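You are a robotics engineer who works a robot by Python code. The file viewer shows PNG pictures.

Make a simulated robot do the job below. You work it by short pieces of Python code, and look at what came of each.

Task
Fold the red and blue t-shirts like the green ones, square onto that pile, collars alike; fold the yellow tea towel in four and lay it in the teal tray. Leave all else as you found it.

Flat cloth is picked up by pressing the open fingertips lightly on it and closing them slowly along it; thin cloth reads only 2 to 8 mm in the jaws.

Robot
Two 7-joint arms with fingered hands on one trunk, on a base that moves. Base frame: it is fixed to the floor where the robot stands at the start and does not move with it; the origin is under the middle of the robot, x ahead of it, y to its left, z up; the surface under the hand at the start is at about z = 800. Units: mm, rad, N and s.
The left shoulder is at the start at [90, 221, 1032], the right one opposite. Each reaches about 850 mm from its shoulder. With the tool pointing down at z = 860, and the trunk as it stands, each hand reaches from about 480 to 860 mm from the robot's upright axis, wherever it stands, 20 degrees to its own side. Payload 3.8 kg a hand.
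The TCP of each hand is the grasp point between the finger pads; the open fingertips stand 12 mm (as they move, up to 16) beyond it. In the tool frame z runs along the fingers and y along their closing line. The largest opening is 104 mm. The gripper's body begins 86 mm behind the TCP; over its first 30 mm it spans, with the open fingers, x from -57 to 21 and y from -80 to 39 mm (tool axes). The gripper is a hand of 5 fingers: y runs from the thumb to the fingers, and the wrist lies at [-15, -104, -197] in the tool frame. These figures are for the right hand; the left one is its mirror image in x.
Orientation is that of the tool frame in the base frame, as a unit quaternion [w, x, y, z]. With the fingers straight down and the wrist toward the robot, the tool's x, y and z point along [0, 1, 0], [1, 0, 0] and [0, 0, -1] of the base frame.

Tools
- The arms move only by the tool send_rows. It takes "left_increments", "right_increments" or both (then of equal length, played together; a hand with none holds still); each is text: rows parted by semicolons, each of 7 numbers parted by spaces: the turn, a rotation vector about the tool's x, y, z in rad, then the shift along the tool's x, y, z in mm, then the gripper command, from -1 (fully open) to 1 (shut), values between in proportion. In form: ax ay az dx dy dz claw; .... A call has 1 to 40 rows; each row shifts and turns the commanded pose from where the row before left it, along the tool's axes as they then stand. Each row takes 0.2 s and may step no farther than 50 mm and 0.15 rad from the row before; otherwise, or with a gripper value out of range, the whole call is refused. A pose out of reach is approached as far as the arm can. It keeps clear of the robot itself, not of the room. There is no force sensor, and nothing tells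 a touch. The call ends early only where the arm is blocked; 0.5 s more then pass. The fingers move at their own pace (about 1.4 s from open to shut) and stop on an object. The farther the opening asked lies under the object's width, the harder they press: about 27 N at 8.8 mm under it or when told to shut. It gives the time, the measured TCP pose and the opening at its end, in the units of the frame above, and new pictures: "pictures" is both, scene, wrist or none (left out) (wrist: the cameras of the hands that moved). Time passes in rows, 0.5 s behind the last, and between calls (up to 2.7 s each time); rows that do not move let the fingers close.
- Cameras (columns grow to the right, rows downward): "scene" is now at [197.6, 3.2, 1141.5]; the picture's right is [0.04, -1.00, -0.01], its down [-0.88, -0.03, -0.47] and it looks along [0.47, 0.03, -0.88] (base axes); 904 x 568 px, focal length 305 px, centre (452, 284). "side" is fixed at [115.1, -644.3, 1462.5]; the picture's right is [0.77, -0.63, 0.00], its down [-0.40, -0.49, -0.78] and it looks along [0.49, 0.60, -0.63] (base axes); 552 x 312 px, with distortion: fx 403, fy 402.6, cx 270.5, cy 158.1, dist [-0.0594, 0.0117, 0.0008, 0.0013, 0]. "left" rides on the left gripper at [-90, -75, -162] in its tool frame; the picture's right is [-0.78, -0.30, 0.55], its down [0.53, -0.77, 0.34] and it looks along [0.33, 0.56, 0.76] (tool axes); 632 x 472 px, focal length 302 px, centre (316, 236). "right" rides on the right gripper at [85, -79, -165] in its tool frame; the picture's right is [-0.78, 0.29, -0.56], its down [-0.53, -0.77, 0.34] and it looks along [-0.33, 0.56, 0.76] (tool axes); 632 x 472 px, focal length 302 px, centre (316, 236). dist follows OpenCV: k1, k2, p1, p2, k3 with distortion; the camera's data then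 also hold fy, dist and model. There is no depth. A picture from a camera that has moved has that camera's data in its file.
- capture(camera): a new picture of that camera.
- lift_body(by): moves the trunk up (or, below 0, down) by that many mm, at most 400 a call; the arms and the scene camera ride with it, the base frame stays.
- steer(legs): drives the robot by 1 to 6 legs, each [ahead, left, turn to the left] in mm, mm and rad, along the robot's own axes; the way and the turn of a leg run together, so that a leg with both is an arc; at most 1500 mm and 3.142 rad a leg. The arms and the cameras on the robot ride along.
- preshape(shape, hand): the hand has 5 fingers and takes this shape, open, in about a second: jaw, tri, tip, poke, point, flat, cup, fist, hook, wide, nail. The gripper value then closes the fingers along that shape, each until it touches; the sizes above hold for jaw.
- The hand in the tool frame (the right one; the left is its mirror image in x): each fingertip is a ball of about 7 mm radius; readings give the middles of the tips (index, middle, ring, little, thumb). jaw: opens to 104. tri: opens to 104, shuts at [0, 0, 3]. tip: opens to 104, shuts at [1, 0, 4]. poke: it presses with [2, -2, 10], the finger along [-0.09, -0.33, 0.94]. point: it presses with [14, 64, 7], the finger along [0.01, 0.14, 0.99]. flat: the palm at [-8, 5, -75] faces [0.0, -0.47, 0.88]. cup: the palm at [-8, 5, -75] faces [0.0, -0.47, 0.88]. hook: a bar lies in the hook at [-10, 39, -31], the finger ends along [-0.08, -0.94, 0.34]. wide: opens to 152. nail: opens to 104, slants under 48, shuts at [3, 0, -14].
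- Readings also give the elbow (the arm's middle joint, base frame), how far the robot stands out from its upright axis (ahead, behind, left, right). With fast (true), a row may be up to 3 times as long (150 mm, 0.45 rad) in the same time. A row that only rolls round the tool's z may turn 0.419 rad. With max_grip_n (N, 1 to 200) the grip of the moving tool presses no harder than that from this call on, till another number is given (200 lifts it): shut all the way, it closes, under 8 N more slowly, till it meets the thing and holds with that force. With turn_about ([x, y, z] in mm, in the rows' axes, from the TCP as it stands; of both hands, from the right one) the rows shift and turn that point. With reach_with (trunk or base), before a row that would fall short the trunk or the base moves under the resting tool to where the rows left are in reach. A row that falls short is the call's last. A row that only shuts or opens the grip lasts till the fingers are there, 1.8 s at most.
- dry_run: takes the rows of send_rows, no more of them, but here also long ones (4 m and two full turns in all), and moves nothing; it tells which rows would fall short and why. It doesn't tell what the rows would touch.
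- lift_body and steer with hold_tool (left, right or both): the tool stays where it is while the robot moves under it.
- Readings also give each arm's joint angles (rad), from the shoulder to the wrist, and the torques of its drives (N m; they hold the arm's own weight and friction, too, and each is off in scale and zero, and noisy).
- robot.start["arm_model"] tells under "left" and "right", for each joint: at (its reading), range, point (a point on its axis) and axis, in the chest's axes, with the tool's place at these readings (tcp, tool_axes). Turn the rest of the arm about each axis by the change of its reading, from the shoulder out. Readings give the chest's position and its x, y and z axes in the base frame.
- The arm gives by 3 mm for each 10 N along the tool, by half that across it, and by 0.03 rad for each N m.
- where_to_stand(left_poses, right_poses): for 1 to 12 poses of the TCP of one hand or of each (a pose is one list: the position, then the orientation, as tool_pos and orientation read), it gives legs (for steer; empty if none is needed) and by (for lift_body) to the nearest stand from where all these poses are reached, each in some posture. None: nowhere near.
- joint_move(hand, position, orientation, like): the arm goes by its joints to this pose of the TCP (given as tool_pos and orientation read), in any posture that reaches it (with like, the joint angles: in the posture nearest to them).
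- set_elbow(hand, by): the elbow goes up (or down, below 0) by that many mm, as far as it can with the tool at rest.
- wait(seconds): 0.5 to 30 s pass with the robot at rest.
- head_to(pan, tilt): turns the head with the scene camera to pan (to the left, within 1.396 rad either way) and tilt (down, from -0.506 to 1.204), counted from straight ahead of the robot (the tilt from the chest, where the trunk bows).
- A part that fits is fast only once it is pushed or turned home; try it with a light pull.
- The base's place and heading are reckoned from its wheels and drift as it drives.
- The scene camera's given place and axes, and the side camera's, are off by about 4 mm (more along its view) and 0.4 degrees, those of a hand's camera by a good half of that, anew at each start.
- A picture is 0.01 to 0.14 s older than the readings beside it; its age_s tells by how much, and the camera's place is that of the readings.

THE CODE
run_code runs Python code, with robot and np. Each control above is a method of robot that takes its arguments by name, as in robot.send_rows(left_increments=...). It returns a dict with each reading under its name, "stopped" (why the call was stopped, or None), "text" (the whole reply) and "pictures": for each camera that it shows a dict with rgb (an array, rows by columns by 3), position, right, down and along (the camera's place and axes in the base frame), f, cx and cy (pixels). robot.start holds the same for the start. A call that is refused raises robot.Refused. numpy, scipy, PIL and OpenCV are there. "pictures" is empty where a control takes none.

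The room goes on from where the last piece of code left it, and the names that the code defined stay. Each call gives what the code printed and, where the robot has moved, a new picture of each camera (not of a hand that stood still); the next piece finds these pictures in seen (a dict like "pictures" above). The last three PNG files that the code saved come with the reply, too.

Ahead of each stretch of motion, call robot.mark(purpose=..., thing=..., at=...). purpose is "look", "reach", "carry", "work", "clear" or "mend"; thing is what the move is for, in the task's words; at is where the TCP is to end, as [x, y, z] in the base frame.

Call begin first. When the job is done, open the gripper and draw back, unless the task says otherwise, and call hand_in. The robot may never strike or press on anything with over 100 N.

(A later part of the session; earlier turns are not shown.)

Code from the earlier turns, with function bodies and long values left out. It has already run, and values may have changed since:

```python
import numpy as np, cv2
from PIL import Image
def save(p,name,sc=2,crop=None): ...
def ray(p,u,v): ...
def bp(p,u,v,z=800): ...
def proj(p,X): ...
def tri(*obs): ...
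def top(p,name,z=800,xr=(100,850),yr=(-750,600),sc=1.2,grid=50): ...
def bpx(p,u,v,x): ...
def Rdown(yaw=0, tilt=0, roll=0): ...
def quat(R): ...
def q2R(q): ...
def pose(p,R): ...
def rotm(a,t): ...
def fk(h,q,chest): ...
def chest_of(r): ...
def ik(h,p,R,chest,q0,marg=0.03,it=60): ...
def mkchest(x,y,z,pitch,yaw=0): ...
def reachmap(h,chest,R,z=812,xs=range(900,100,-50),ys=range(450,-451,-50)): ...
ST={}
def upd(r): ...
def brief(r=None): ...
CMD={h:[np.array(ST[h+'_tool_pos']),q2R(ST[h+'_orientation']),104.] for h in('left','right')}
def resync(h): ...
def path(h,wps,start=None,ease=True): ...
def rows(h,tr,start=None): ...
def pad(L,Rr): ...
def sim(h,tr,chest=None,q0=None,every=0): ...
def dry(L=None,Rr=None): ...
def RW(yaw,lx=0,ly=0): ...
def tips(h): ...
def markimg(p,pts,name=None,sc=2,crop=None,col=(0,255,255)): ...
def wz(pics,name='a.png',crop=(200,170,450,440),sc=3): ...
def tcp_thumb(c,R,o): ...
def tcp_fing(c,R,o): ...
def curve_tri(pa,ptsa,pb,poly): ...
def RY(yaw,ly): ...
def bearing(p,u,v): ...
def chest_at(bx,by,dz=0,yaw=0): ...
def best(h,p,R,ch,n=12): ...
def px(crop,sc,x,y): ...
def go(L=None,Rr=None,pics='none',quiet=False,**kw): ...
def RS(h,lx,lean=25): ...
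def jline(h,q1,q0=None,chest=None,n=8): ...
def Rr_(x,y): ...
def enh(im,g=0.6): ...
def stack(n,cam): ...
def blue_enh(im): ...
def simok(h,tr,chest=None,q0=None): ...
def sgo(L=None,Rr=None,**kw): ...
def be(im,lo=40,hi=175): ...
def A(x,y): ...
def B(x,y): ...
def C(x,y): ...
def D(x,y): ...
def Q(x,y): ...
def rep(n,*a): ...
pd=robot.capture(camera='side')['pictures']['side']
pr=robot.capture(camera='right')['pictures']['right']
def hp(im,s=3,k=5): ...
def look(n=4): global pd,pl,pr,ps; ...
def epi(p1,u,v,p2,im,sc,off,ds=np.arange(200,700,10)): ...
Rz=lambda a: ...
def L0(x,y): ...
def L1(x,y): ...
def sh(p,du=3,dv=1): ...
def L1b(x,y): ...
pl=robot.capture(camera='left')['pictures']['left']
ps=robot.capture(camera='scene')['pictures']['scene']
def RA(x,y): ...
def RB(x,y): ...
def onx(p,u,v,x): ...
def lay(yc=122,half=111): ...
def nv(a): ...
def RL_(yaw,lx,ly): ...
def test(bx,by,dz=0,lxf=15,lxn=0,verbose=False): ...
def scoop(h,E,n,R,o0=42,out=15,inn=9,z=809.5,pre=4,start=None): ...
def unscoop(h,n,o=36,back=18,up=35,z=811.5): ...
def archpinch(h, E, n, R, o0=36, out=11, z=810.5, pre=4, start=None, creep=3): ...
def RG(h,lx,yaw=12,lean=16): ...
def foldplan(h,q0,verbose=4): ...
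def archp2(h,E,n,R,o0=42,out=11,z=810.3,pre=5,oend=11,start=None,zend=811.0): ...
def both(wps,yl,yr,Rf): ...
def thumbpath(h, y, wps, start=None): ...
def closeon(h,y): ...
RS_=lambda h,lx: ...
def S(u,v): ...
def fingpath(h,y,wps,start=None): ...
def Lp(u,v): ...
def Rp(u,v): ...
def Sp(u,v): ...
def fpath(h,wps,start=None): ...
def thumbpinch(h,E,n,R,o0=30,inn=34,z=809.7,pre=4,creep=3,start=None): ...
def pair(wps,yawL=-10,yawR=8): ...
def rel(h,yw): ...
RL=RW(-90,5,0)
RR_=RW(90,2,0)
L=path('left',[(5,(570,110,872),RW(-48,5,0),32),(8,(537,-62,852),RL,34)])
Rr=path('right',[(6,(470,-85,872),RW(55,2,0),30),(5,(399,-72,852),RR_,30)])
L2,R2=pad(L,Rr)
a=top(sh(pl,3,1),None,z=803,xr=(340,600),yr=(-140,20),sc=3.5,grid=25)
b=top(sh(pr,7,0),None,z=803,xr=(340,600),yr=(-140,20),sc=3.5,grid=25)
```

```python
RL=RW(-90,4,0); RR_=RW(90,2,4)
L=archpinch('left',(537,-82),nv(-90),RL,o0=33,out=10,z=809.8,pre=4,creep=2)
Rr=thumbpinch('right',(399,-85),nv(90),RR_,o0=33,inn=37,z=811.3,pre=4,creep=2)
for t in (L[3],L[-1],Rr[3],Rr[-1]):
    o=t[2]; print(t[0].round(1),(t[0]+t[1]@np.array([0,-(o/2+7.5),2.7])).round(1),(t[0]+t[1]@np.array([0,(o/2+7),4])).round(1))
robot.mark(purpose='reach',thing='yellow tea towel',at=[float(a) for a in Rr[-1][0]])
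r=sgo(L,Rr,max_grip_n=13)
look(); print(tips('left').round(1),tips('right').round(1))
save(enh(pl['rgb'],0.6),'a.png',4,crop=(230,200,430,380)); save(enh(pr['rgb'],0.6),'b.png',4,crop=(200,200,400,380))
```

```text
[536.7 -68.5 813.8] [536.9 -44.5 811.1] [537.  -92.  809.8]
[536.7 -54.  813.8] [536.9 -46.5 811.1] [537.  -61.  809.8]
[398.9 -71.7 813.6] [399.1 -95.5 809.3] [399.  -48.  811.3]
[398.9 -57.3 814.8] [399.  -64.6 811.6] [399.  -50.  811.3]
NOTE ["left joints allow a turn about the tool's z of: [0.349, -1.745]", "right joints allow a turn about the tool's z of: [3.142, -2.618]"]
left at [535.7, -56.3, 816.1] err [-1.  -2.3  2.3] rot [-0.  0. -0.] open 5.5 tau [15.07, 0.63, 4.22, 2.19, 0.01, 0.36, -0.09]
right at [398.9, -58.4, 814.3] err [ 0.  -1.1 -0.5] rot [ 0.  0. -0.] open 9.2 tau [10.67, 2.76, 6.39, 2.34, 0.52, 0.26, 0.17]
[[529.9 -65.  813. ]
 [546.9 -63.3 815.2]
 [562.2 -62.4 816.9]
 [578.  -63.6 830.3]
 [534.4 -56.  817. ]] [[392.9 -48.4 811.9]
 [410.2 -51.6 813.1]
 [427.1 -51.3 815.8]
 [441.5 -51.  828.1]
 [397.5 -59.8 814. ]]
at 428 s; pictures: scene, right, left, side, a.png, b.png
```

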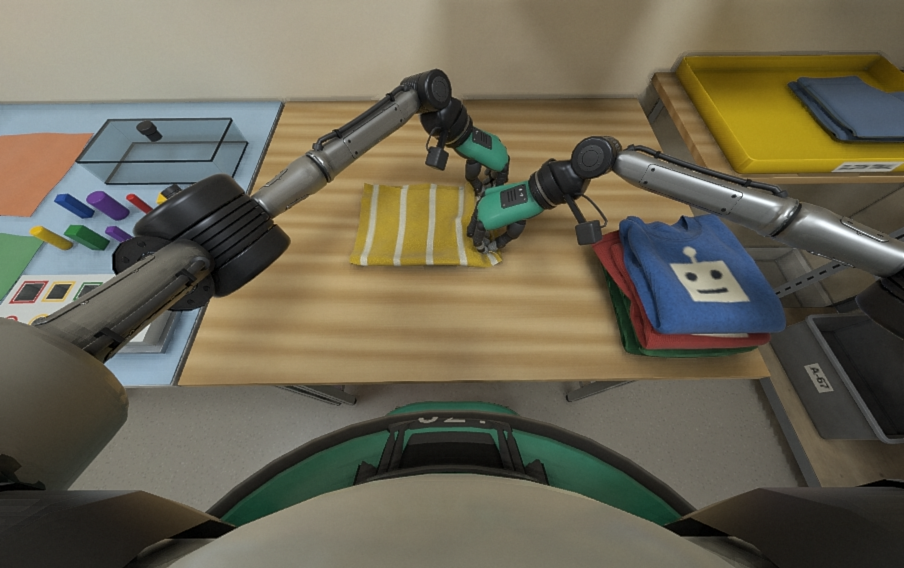

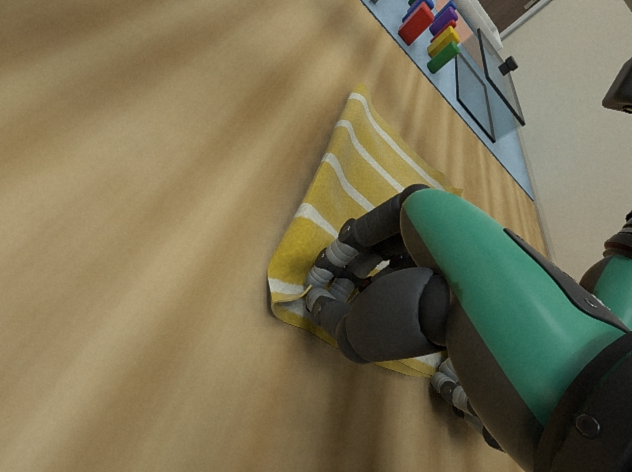

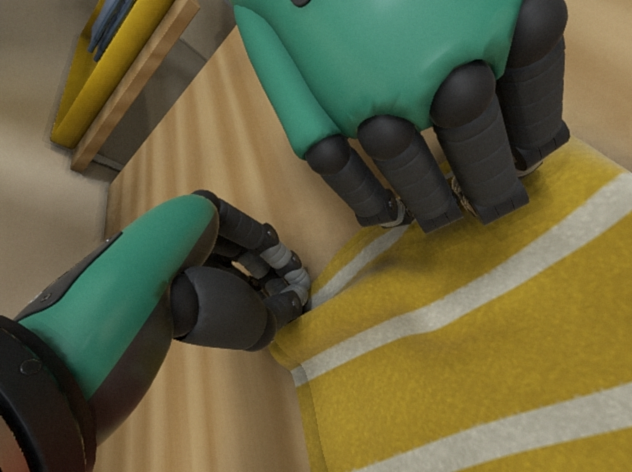

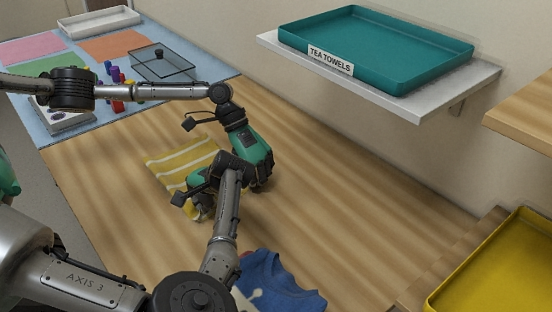

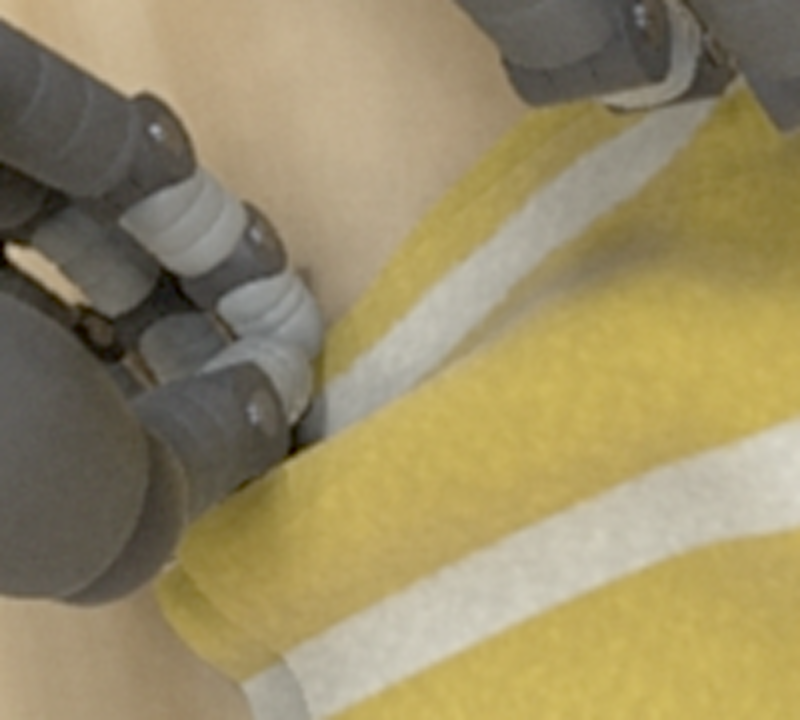

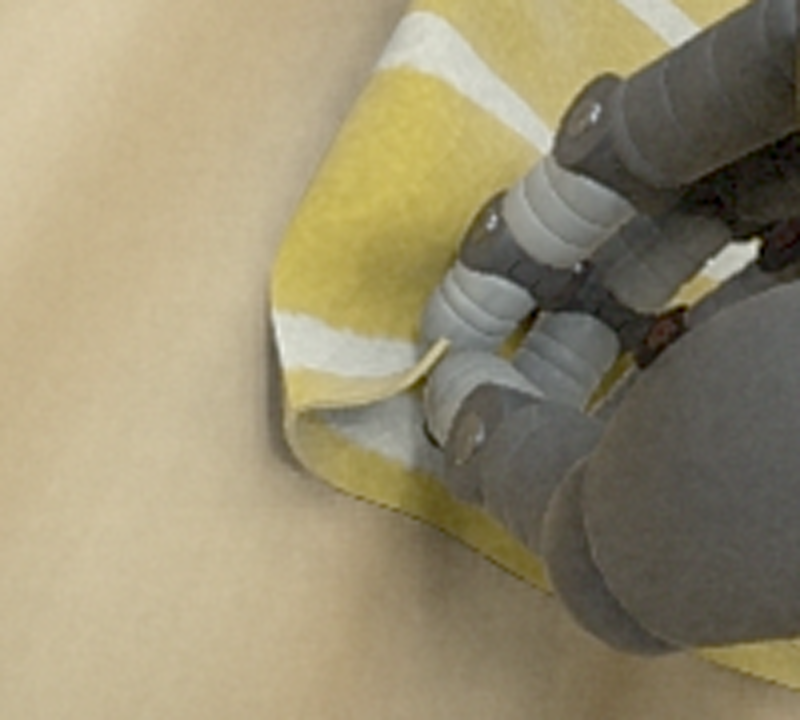

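```python
L=path('left',[(5,(537,-36,846),RW(-90,4,-6),0)]); Rr=path('right',[(5,(398,-40,846),RW(90,2,-3),0)])
robot.mark(purpose='work',thing='yellow tea towel',at=[398,-40,846])
r=sgo(L,Rr)
look()
save(enh(pl['rgb'],0.6),'a.png',3.5,crop=(220,200,480,430)); save(enh(pr['rgb'],0.6),'b.png',3.5,crop=(200,200,500,450)); save(enh(pd['rgb'],0.6),'c.png',7,crop=(150,120,300,240))
```

```text
NOTE ["left joints allow a turn about the tool's z of: [0.524, -1.745]", "right joints allow a turn about the tool's z of: [2.094, -2.618]"]
left at [536.3, -37.0, 846.1] err [-0.7 -1.   0.1] rot [ 0.01 -0.    0.  ] open 0.0 tau [16.7, -1.36, 6.37, 3.35, 0.71, 0.52, 0.02]
right at [397.8, -40.9, 845.1] err [-0.2 -0.9 -0.9] rot [-0. -0.  0.] open 5.2 tau [11.76, 1.27, 7.04, 1.64, 0.41, 0.35, 0.12]
at 429 s; pictures: scene, right, left, side, a.png, b.png, c.png
```

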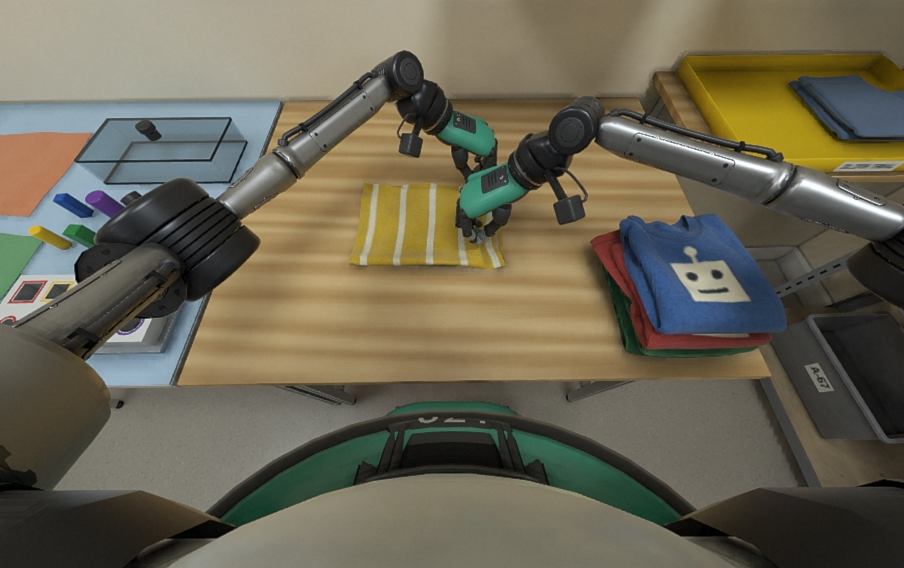

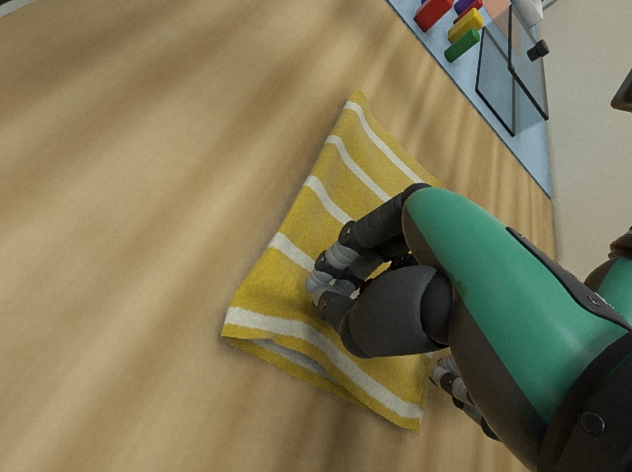

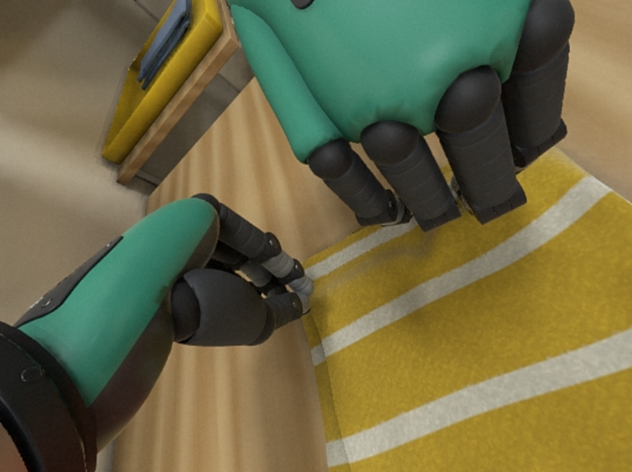

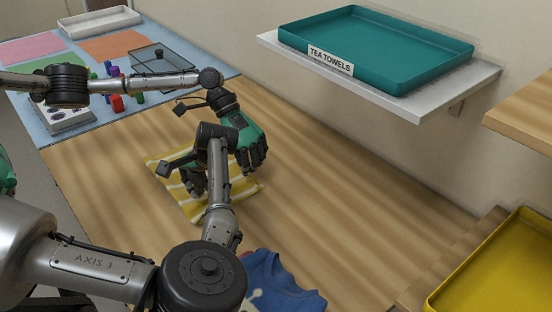

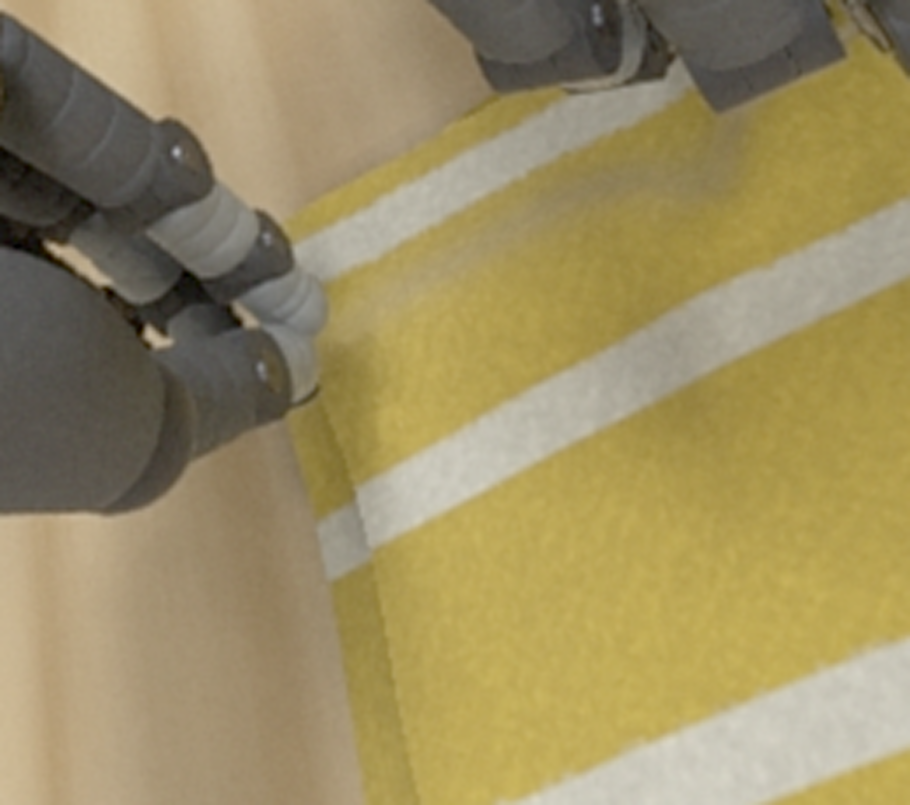

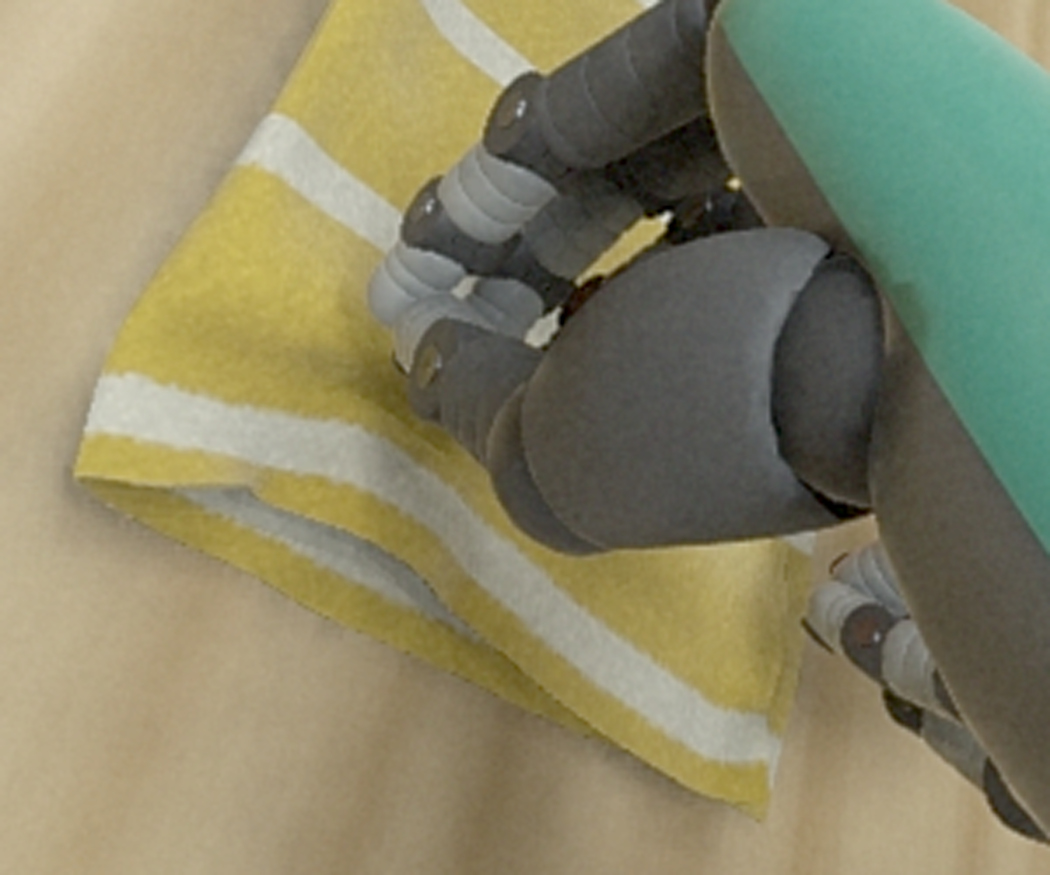

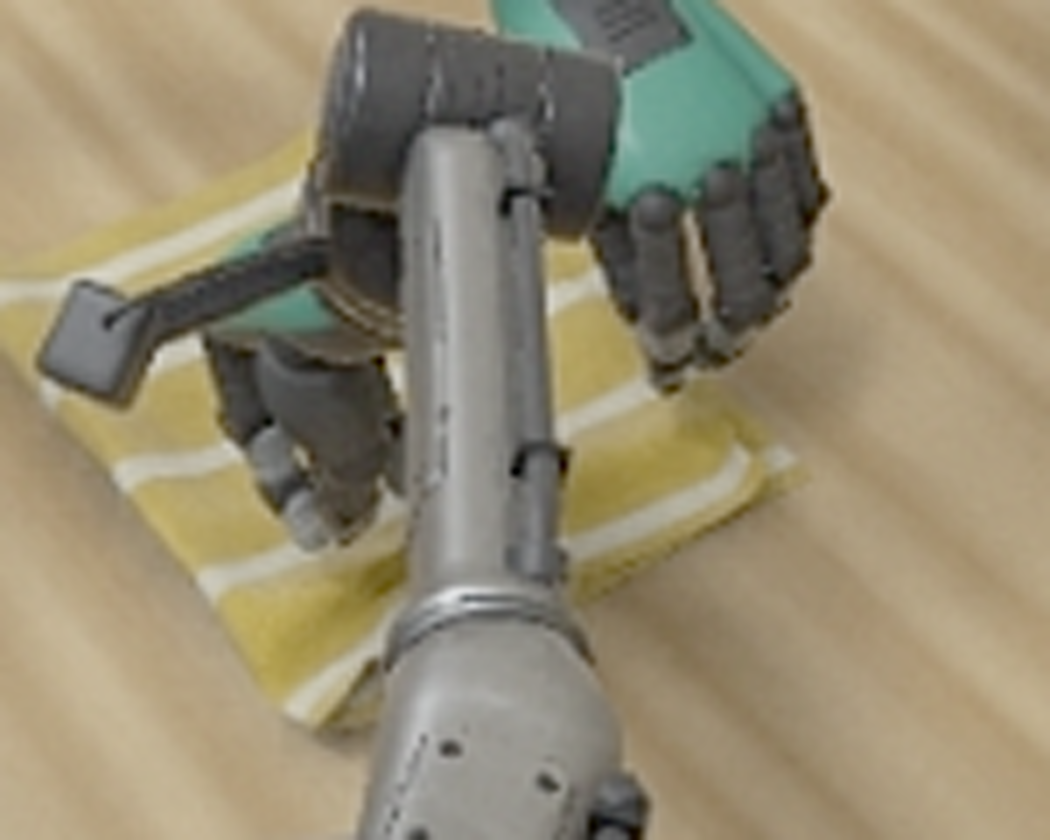

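```python
a=top(sh(pl,3,1),None,z=804,xr=(340,600),yr=(-140,20),sc=3.5,grid=25); b=top(sh(pr,7,0),None,z=804,xr=(340,600),yr=(-140,20),sc=3.5,grid=25)
Image.fromarray(enh(np.hstack([a,b]),0.7)).save('a.png'); top(ps,'b.png',z=805,xr=(300,640),yr=(-150,260),sc=2.4,grid=25)
print(ST['left_fingertips'],ST['right_fingertips'])
```

```text
[[-6.2, 6.1, 5.0], [11.5, 4.1, 3.4], [28.3, 3.4, -0.1], [43.0, 5.2, -12.6], [0.1, -4.9, 2.2]] [[5.8, 6.9, 3.4], [-11.2, 6.2, 2.1], [-27.4, 5.0, 0.1], [-42.8, 7.1, -11.2], [-0.7, 0.9, -1.1]]
at 429 s; pictures: a.png, b.png
```

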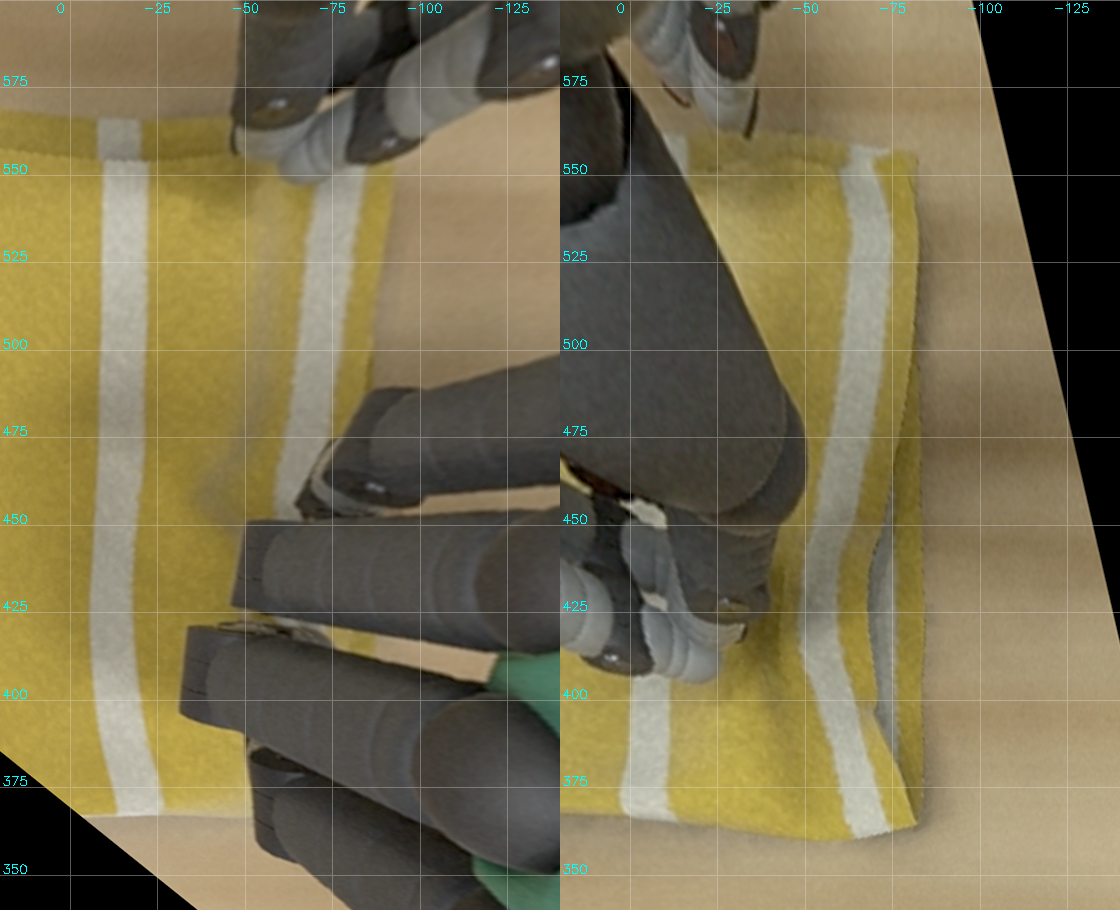

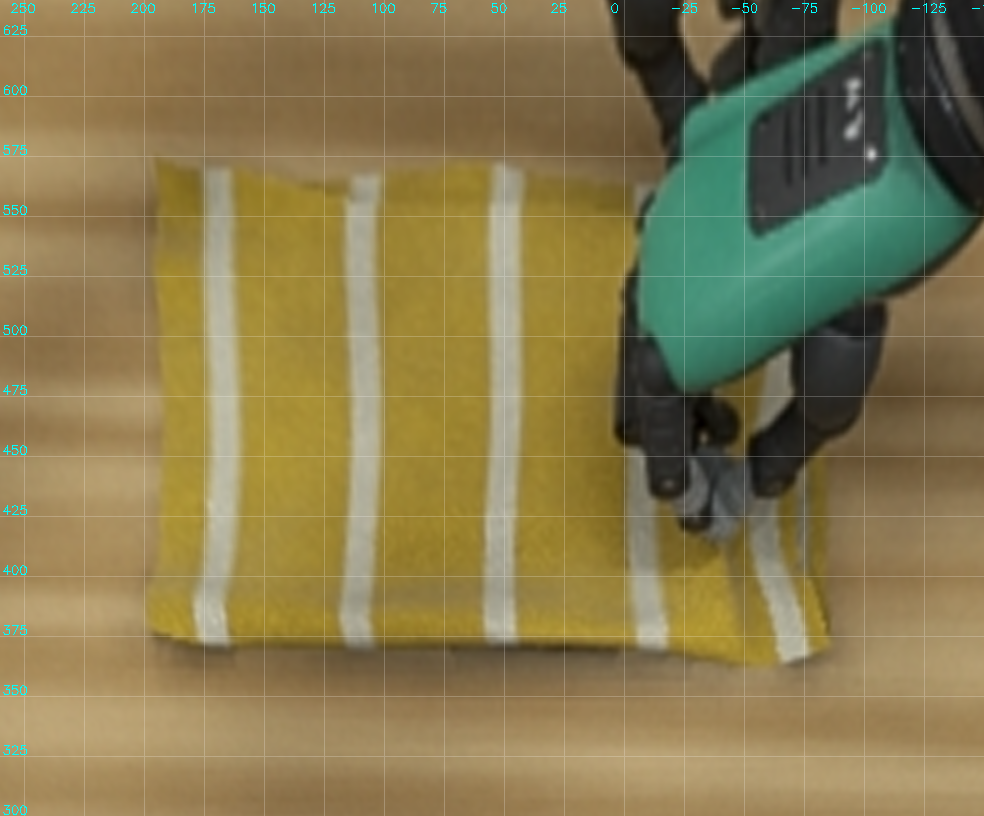

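```python
def flatpinch(h,inner,R,o0=34,z=810.3,pre=5,stat='fing',nclose=9,start=None,hover=None):
    """inner: xy of the digit that stays put; both tips level at z"""
    def P(o):
        th=R@np.array([0,-(o/2+7.5),2.7]); fi=R@np.array([0,o/2+7,4])
        a=fi if stat=='fing' else th
        return np.r_[np.array(inner,float)-a[:2],z-(th[2]+fi[2])/2]
    wps=[(pre,P(o0),R,o0)]
    if hover: wps=[(hover[0],P(o0)+[0,0,hover[1]],R,o0)]+wps
    tr=path(h,wps,start=start)
    for k in range(nclose):
        o=o0*(1-(k+1)/nclose); tr.append([P(max(o,3)),R,o])
    return tr+[tr[-1]]*2
RL=RW(-90,2,-2.5); RR_=RW(90,1,2.5)
L=flatpinch('left',(533,-30),RL,stat='thumb',pre=3,hover=(4,22)); Rr=flatpinch('right',(399,-17),RR_,stat='fing',pre=3,hover=(4,22))
for t in (L[6],L[-1],Rr[6],Rr[-1]):
    o=max(t[2],3); print(t[0].round(1),(t[0]+t[1]@np.array([0,-(o/2+7.5),2.7])).round(1),(t[0]+t[1]@np.array([0,(o/2+7),4])).round(1))
robot.mark(purpose='mend',thing='yellow tea towel',at=[float(a) for a in Rr[-1][0]])
r=sgo(L,Rr,max_grip_n=13)
look(); print(tips('left').round(1),tips('right').round(1))
save(enh(pl['rgb'],0.6),'a.png',4,crop=(230,200,450,400)); save(enh(pr['rgb'],0.6),'b.png',4,crop=(200,200,440,420)); save(enh(pd['rgb'],0.6),'c.png',7,crop=(150,120,300,240))
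```

```text
[532.9 -54.4 813.7] [533.  -30.  809.9] [533.  -78.5 810.7]
[532.9 -38.9 813.7] [533.  -30.  810.6] [533.  -47.5 810. ]
[398.9 -41.2 813.7] [399.  -65.5 809.9] [399.  -17.  810.7]
[398.9 -25.7 813.7] [399.  -34.5 810.6] [399. -17. 810.]
NOTE ["left joints allow a turn about the tool's z of: [0.349, -1.745]", "right joints allow a turn about the tool's z of: [2.269, -1.745]"]
left at [531.2, -42.0, 817.1] err [-1.7 -3.1  3.4] rot [-0.01 -0.01 -0.  ] open 7.4 tau [13.65, 1.58, 3.76, 1.61, -0.2, 0.17, -0.1]
right at [398.5, -26.7, 814.7] err [-0.4 -1.   1. ] rot [ 0. -0. -0.] open 8.9 tau [9.77, 1.61, 5.31, 1.99, 0.24, 0.18, 0.14]
[[525.5 -52.9 814.7]
 [541.6 -51.4 814.7]
 [559.8 -48.6 818.3]
 [573.2 -49.1 831.7]
 [530.3 -40.4 817. ]] [[392.7 -15.5 811.6]
 [409.2 -17.2 812.7]
 [426.6 -19.3 814. ]
 [441.4 -18.1 827.9]
 [396.5 -29.8 813.8]]
at 434 s; pictures: scene, right, left, side, a.png, b.png, c.png
```

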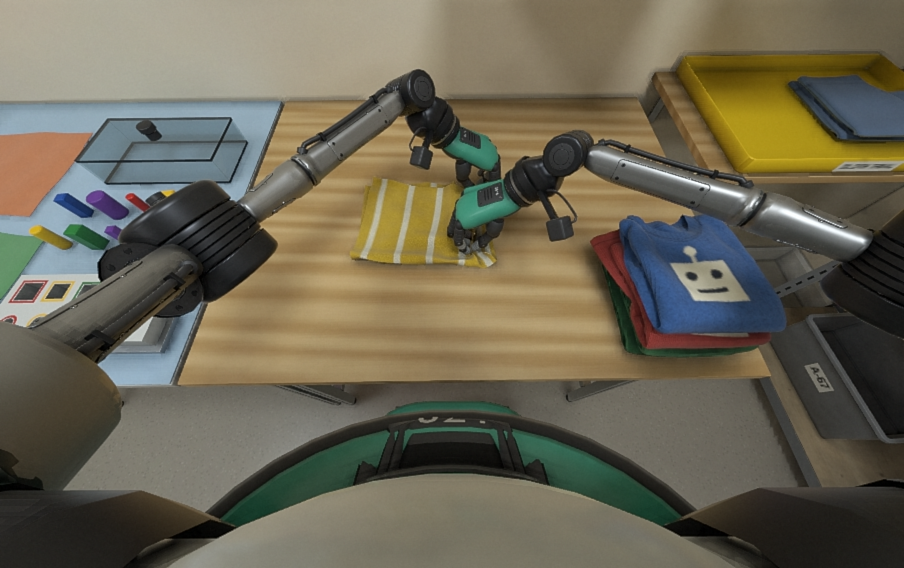

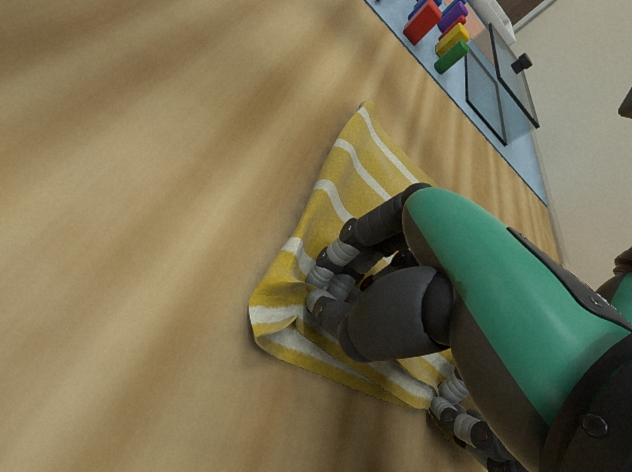

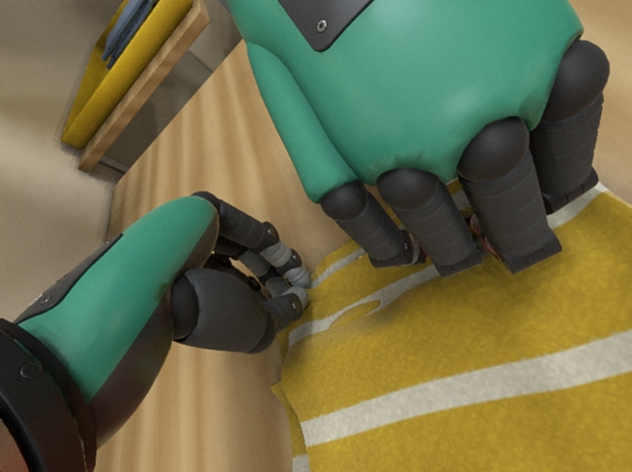

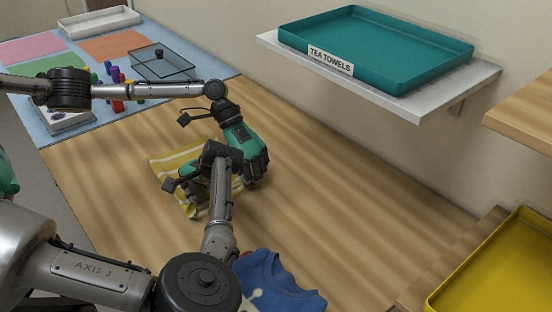

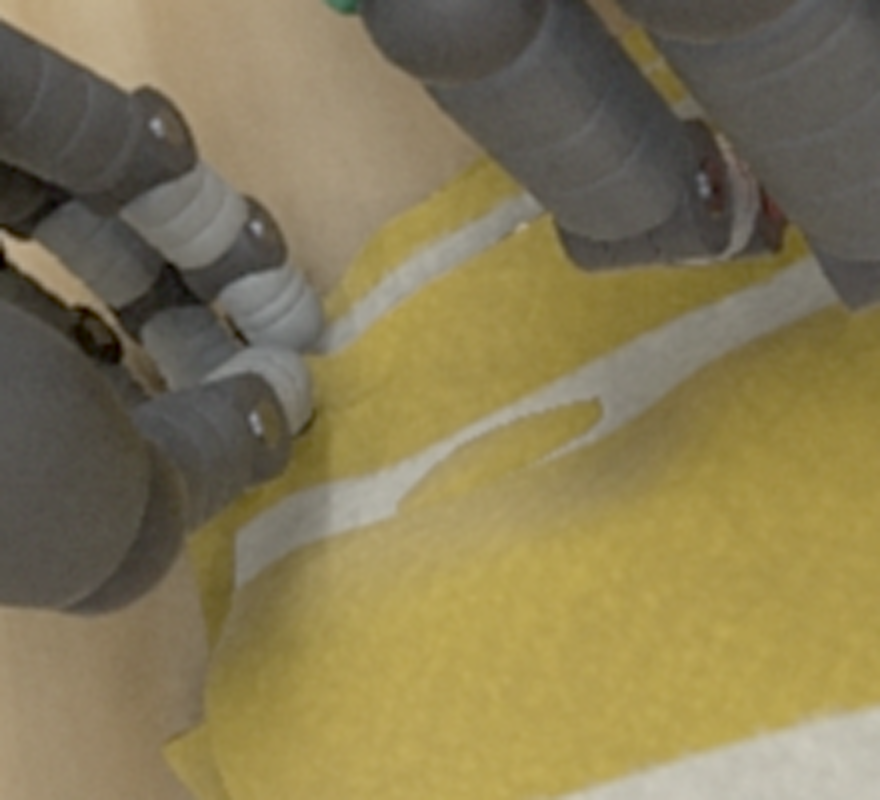

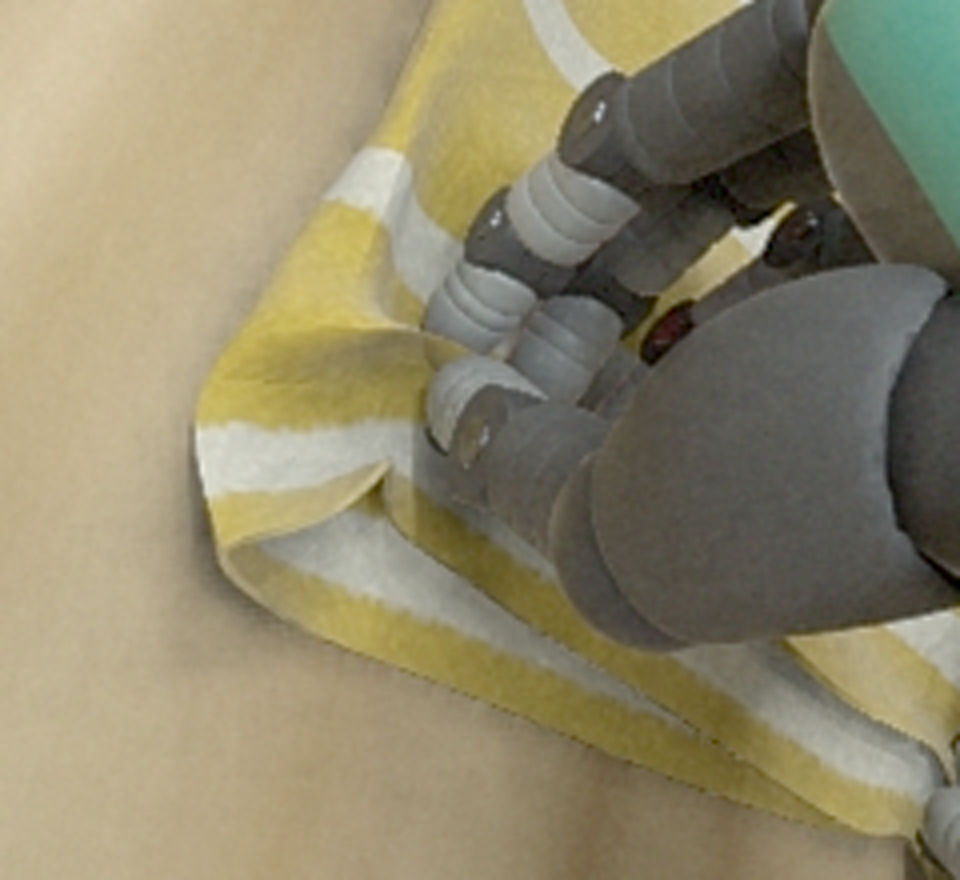

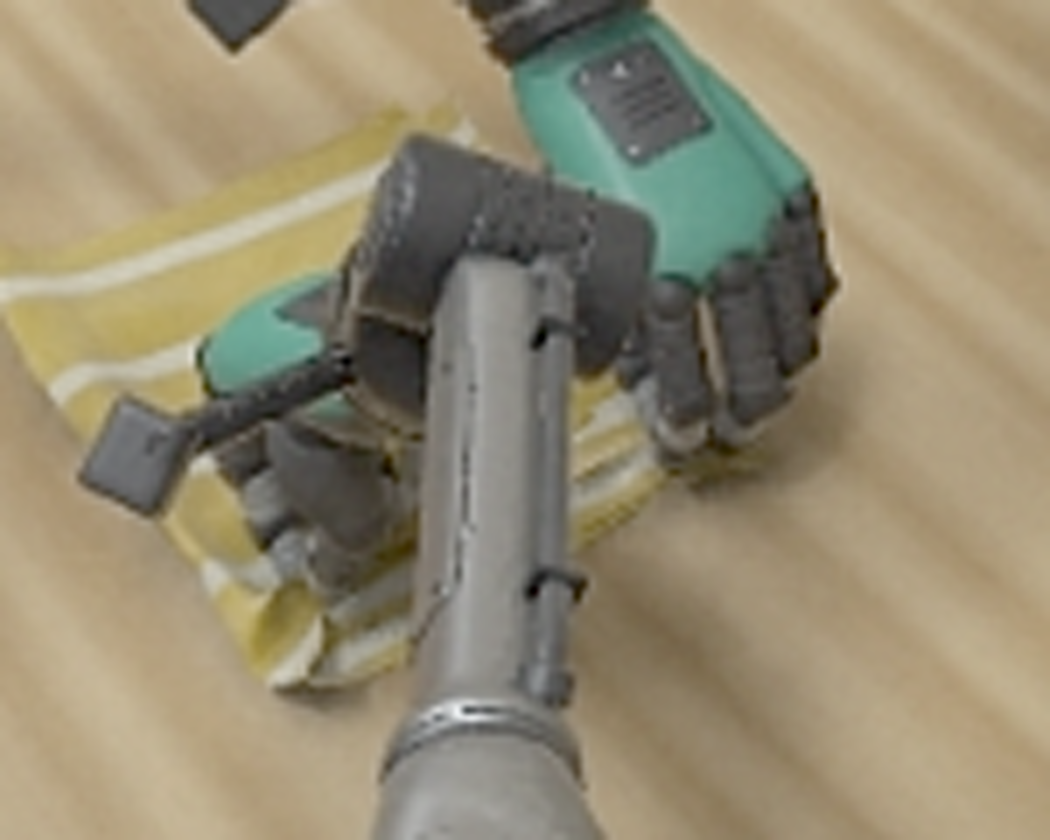

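```python
L=path('left',[(5,(533,-32,838),RW(-90,3,-4),0)]); Rr=path('right',[(5,(399,-20,838),RW(90,1,0),0)])
robot.mark(purpose='work',thing='yellow tea towel',at=[399,-20,838])
r=sgo(L,Rr)
look()
save(enh(pl['rgb'],0.6),'a.png',3.5,crop=(220,200,480,430)); save(enh(pr['rgb'],0.6),'b.png',3.5,crop=(200,200,500,450)); save(enh(pd['rgb'],0.6),'c.png',7,crop=(140,120,300,240))
```

```text
NOTE ["left joints allow a turn about the tool's z of: [0.524, -1.571]", "right joints allow a turn about the tool's z of: [3.142, -1.571]"]
left at [531.8, -32.4, 837.7] err [-1.2 -0.4 -0.3] rot [ 0.  0. -0.] open 5.5 tau [16.74, -0.93, 6.4, 3.51, 0.76, 0.59, 0.06]
right at [398.2, -20.4, 837.3] err [-0.8 -0.4 -0.7] rot [ 0. -0.  0.] open 7.8 tau [11.73, 0.83, 6.88, 1.93, 0.4, 0.39, 0.11]
at 435 s; pictures: scene, right, left, side, a.png, b.png, c.png
```

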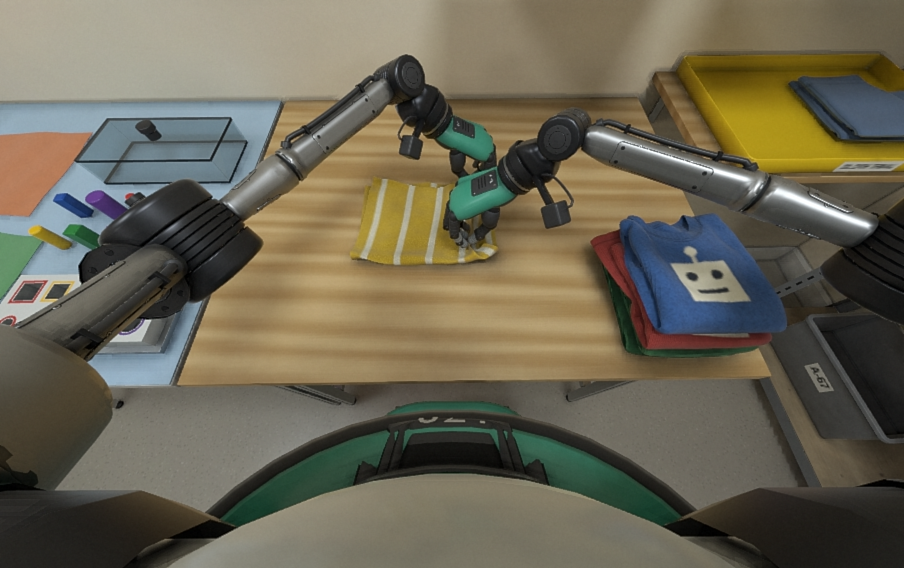

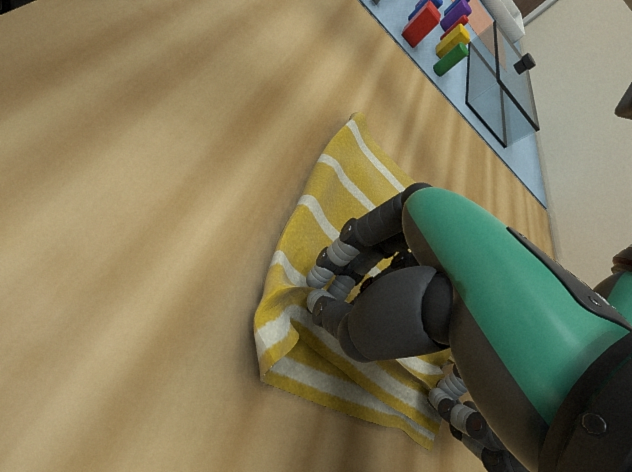

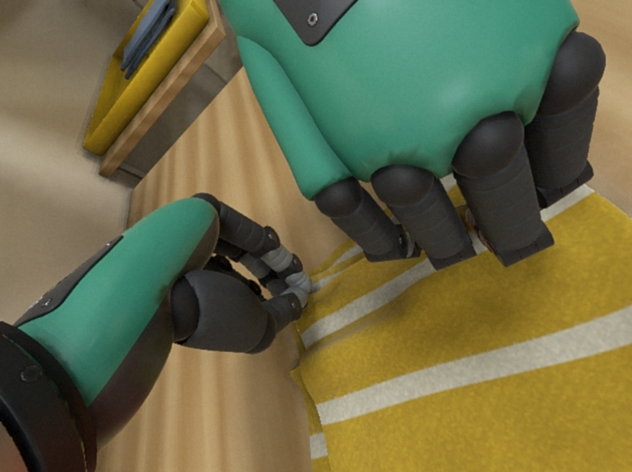

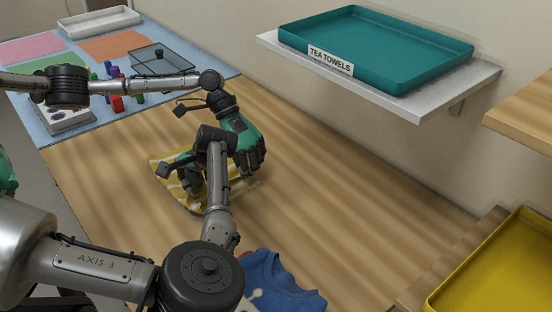

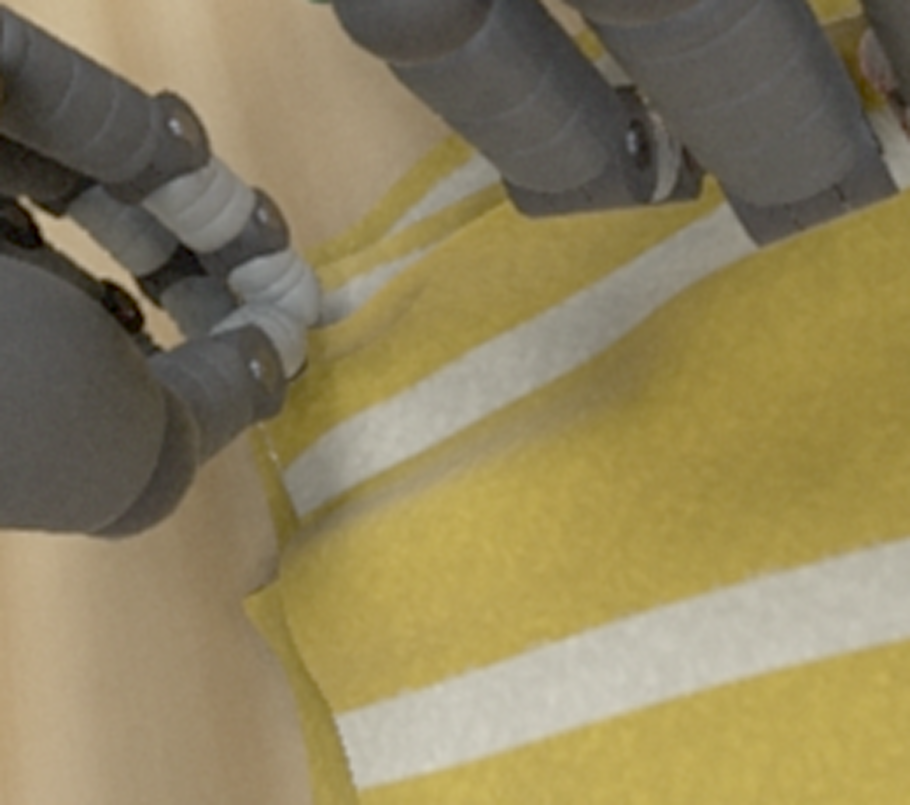

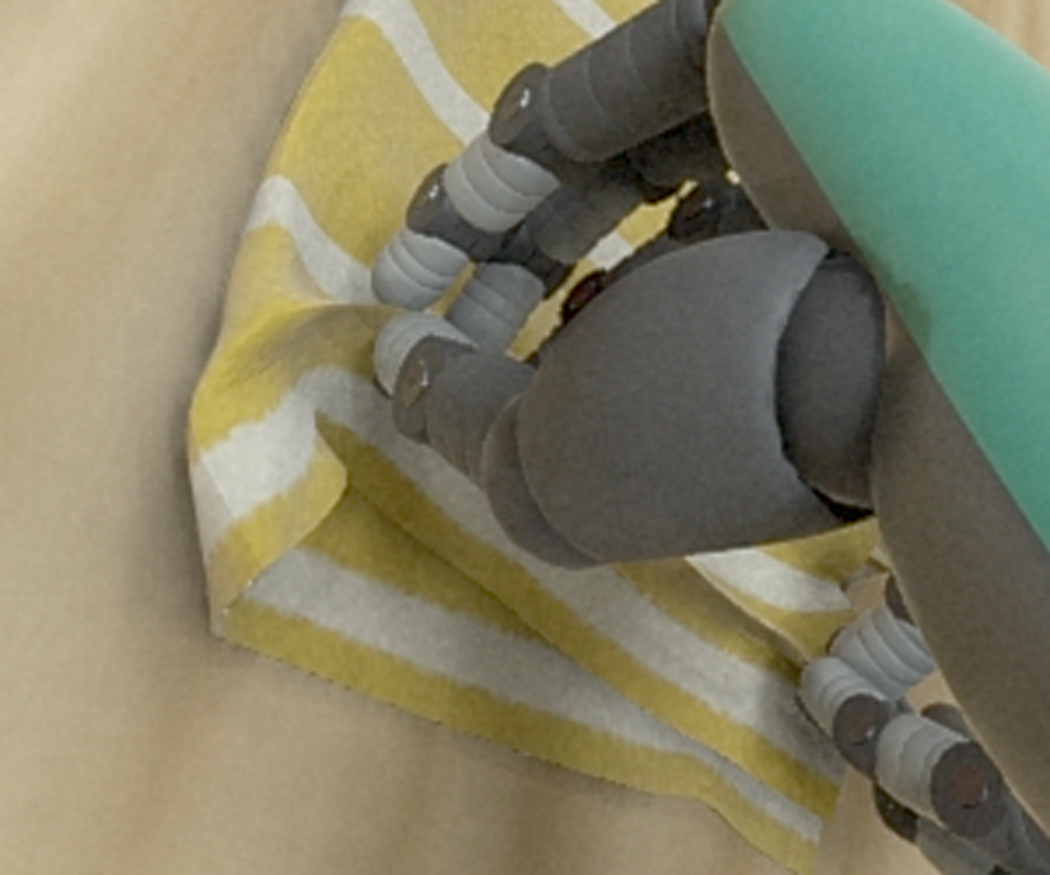

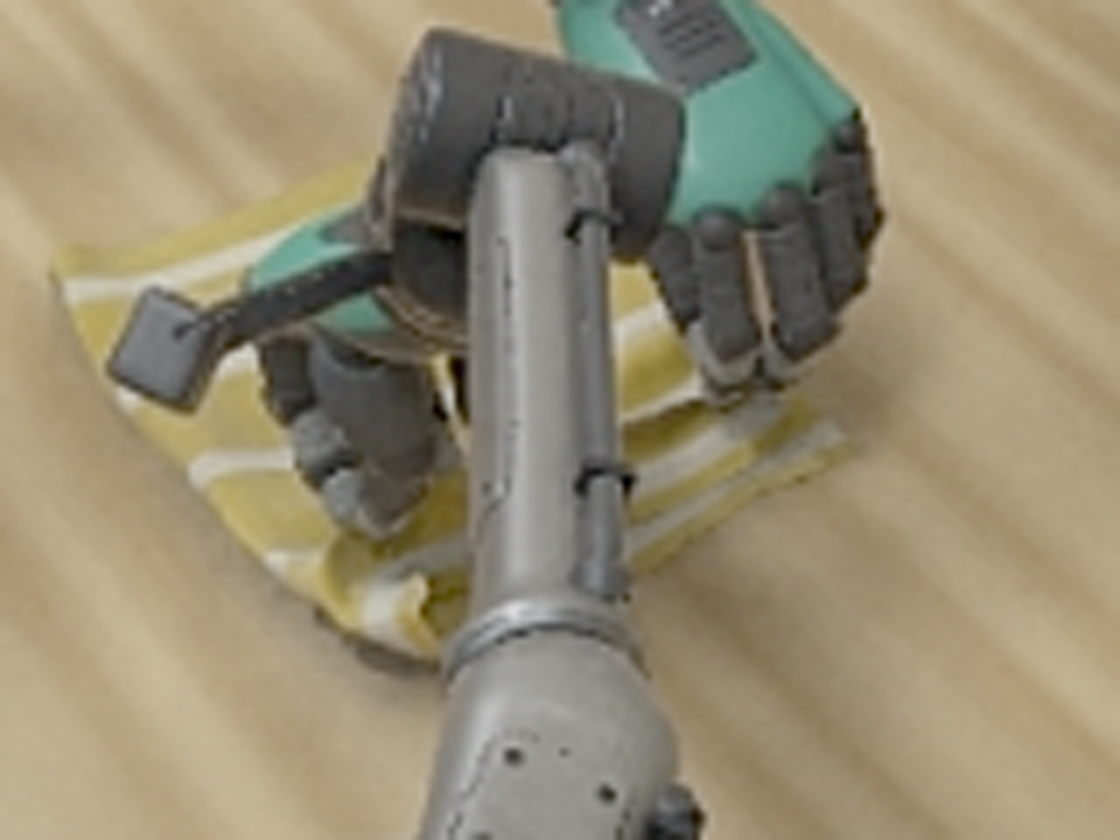

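```python
RR_=RW(90,1,3.5)
def Pm(R,inner,o,z,stat='fing'):
    th=R@np.array([0,-(o/2+7.5),2.7]); fi=R@np.array([0,o/2+7,4]); a=fi if stat=='fing' else th
    return np.r_[np.array(inner,float)-a[:2],z-(th[2]+fi[2])/2]
Rr=path('right',[(4,Pm(RR_,(399,-17),3,811),RR_,0)])
for o in (8,15,22,29,35,41): Rr.append([Pm(RR_,(399,-17),o,810.8),RR_,o])
Rr+=[Rr[-1]]*2
L=path('left',[(3,(533,-22,852),RW(-86,3,-2),24),(5,(505,85,868),RW(-45,3,0),40),(7,(432,158,848),RW(8,3,0),44)])
sim('left',L); dry(L,Rr)
robot.mark(purpose='mend',thing='yellow tea towel',at=[float(a) for a in Rr[-1][0]])
r=sgo(L,Rr)
look()
top(ps,'a.png',z=805,xr=(300,640),yr=(-150,260),sc=2.4,grid=25); save(enh(pl['rgb'],0.6),'b.png',1.7); save(enh(pr['rgb'],0.6),'c.png',3.5,crop=(200,200,500,450))
```

```text
left sim bad [] min elbow z 993 q end [ 0.65  0.83 -0.9   2.19  0.3  -1.49  1.17]
left 15 max step [27.99  0.14]
right 15 max step [7.22 0.02]
every row is in reach
left fingertips at the last pose, as now bent (base frame): [[440.0, 153.0, 846.0], [438.0, 169.0, 846.0], [432.0, 186.0, 849.0], [432.0, 200.0, 861.0], [431.0, 157.0, 850.0]]
right fingertips at the last pose, as now bent (base frame): [[393.0, -34.0, 810.0], [410.0, -35.0, 811.0], [427.0, -39.0, 813.0], [442.0, -38.0, 827.0], [398.0, -49.0, 813.0]]
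NOTE ["left joints allow a turn about the tool's z of: [4.189, -0.698]", "right joints allow a turn about the tool's z of: [3.142, -2.618]"]
left at [430.4, 157.2, 848.9] err [-1.6 -0.8  0.9] rot [-0. -0.  0.] open 43.3 tau [10.25, 3.59, 6.6, 2.72, -0.59, 0.5, -0.08]
right at [399.3, -45.2, 816.5] err [ 0.3 -0.5  2.3] rot [-0. -0. -0.] open 40.3 tau [8.81, 2.68, 4.34, 1.51, 0.0, 0.16, 0.12]
at 439 s; pictures: scene, right, left, side, a.png, b.png, c.png
```

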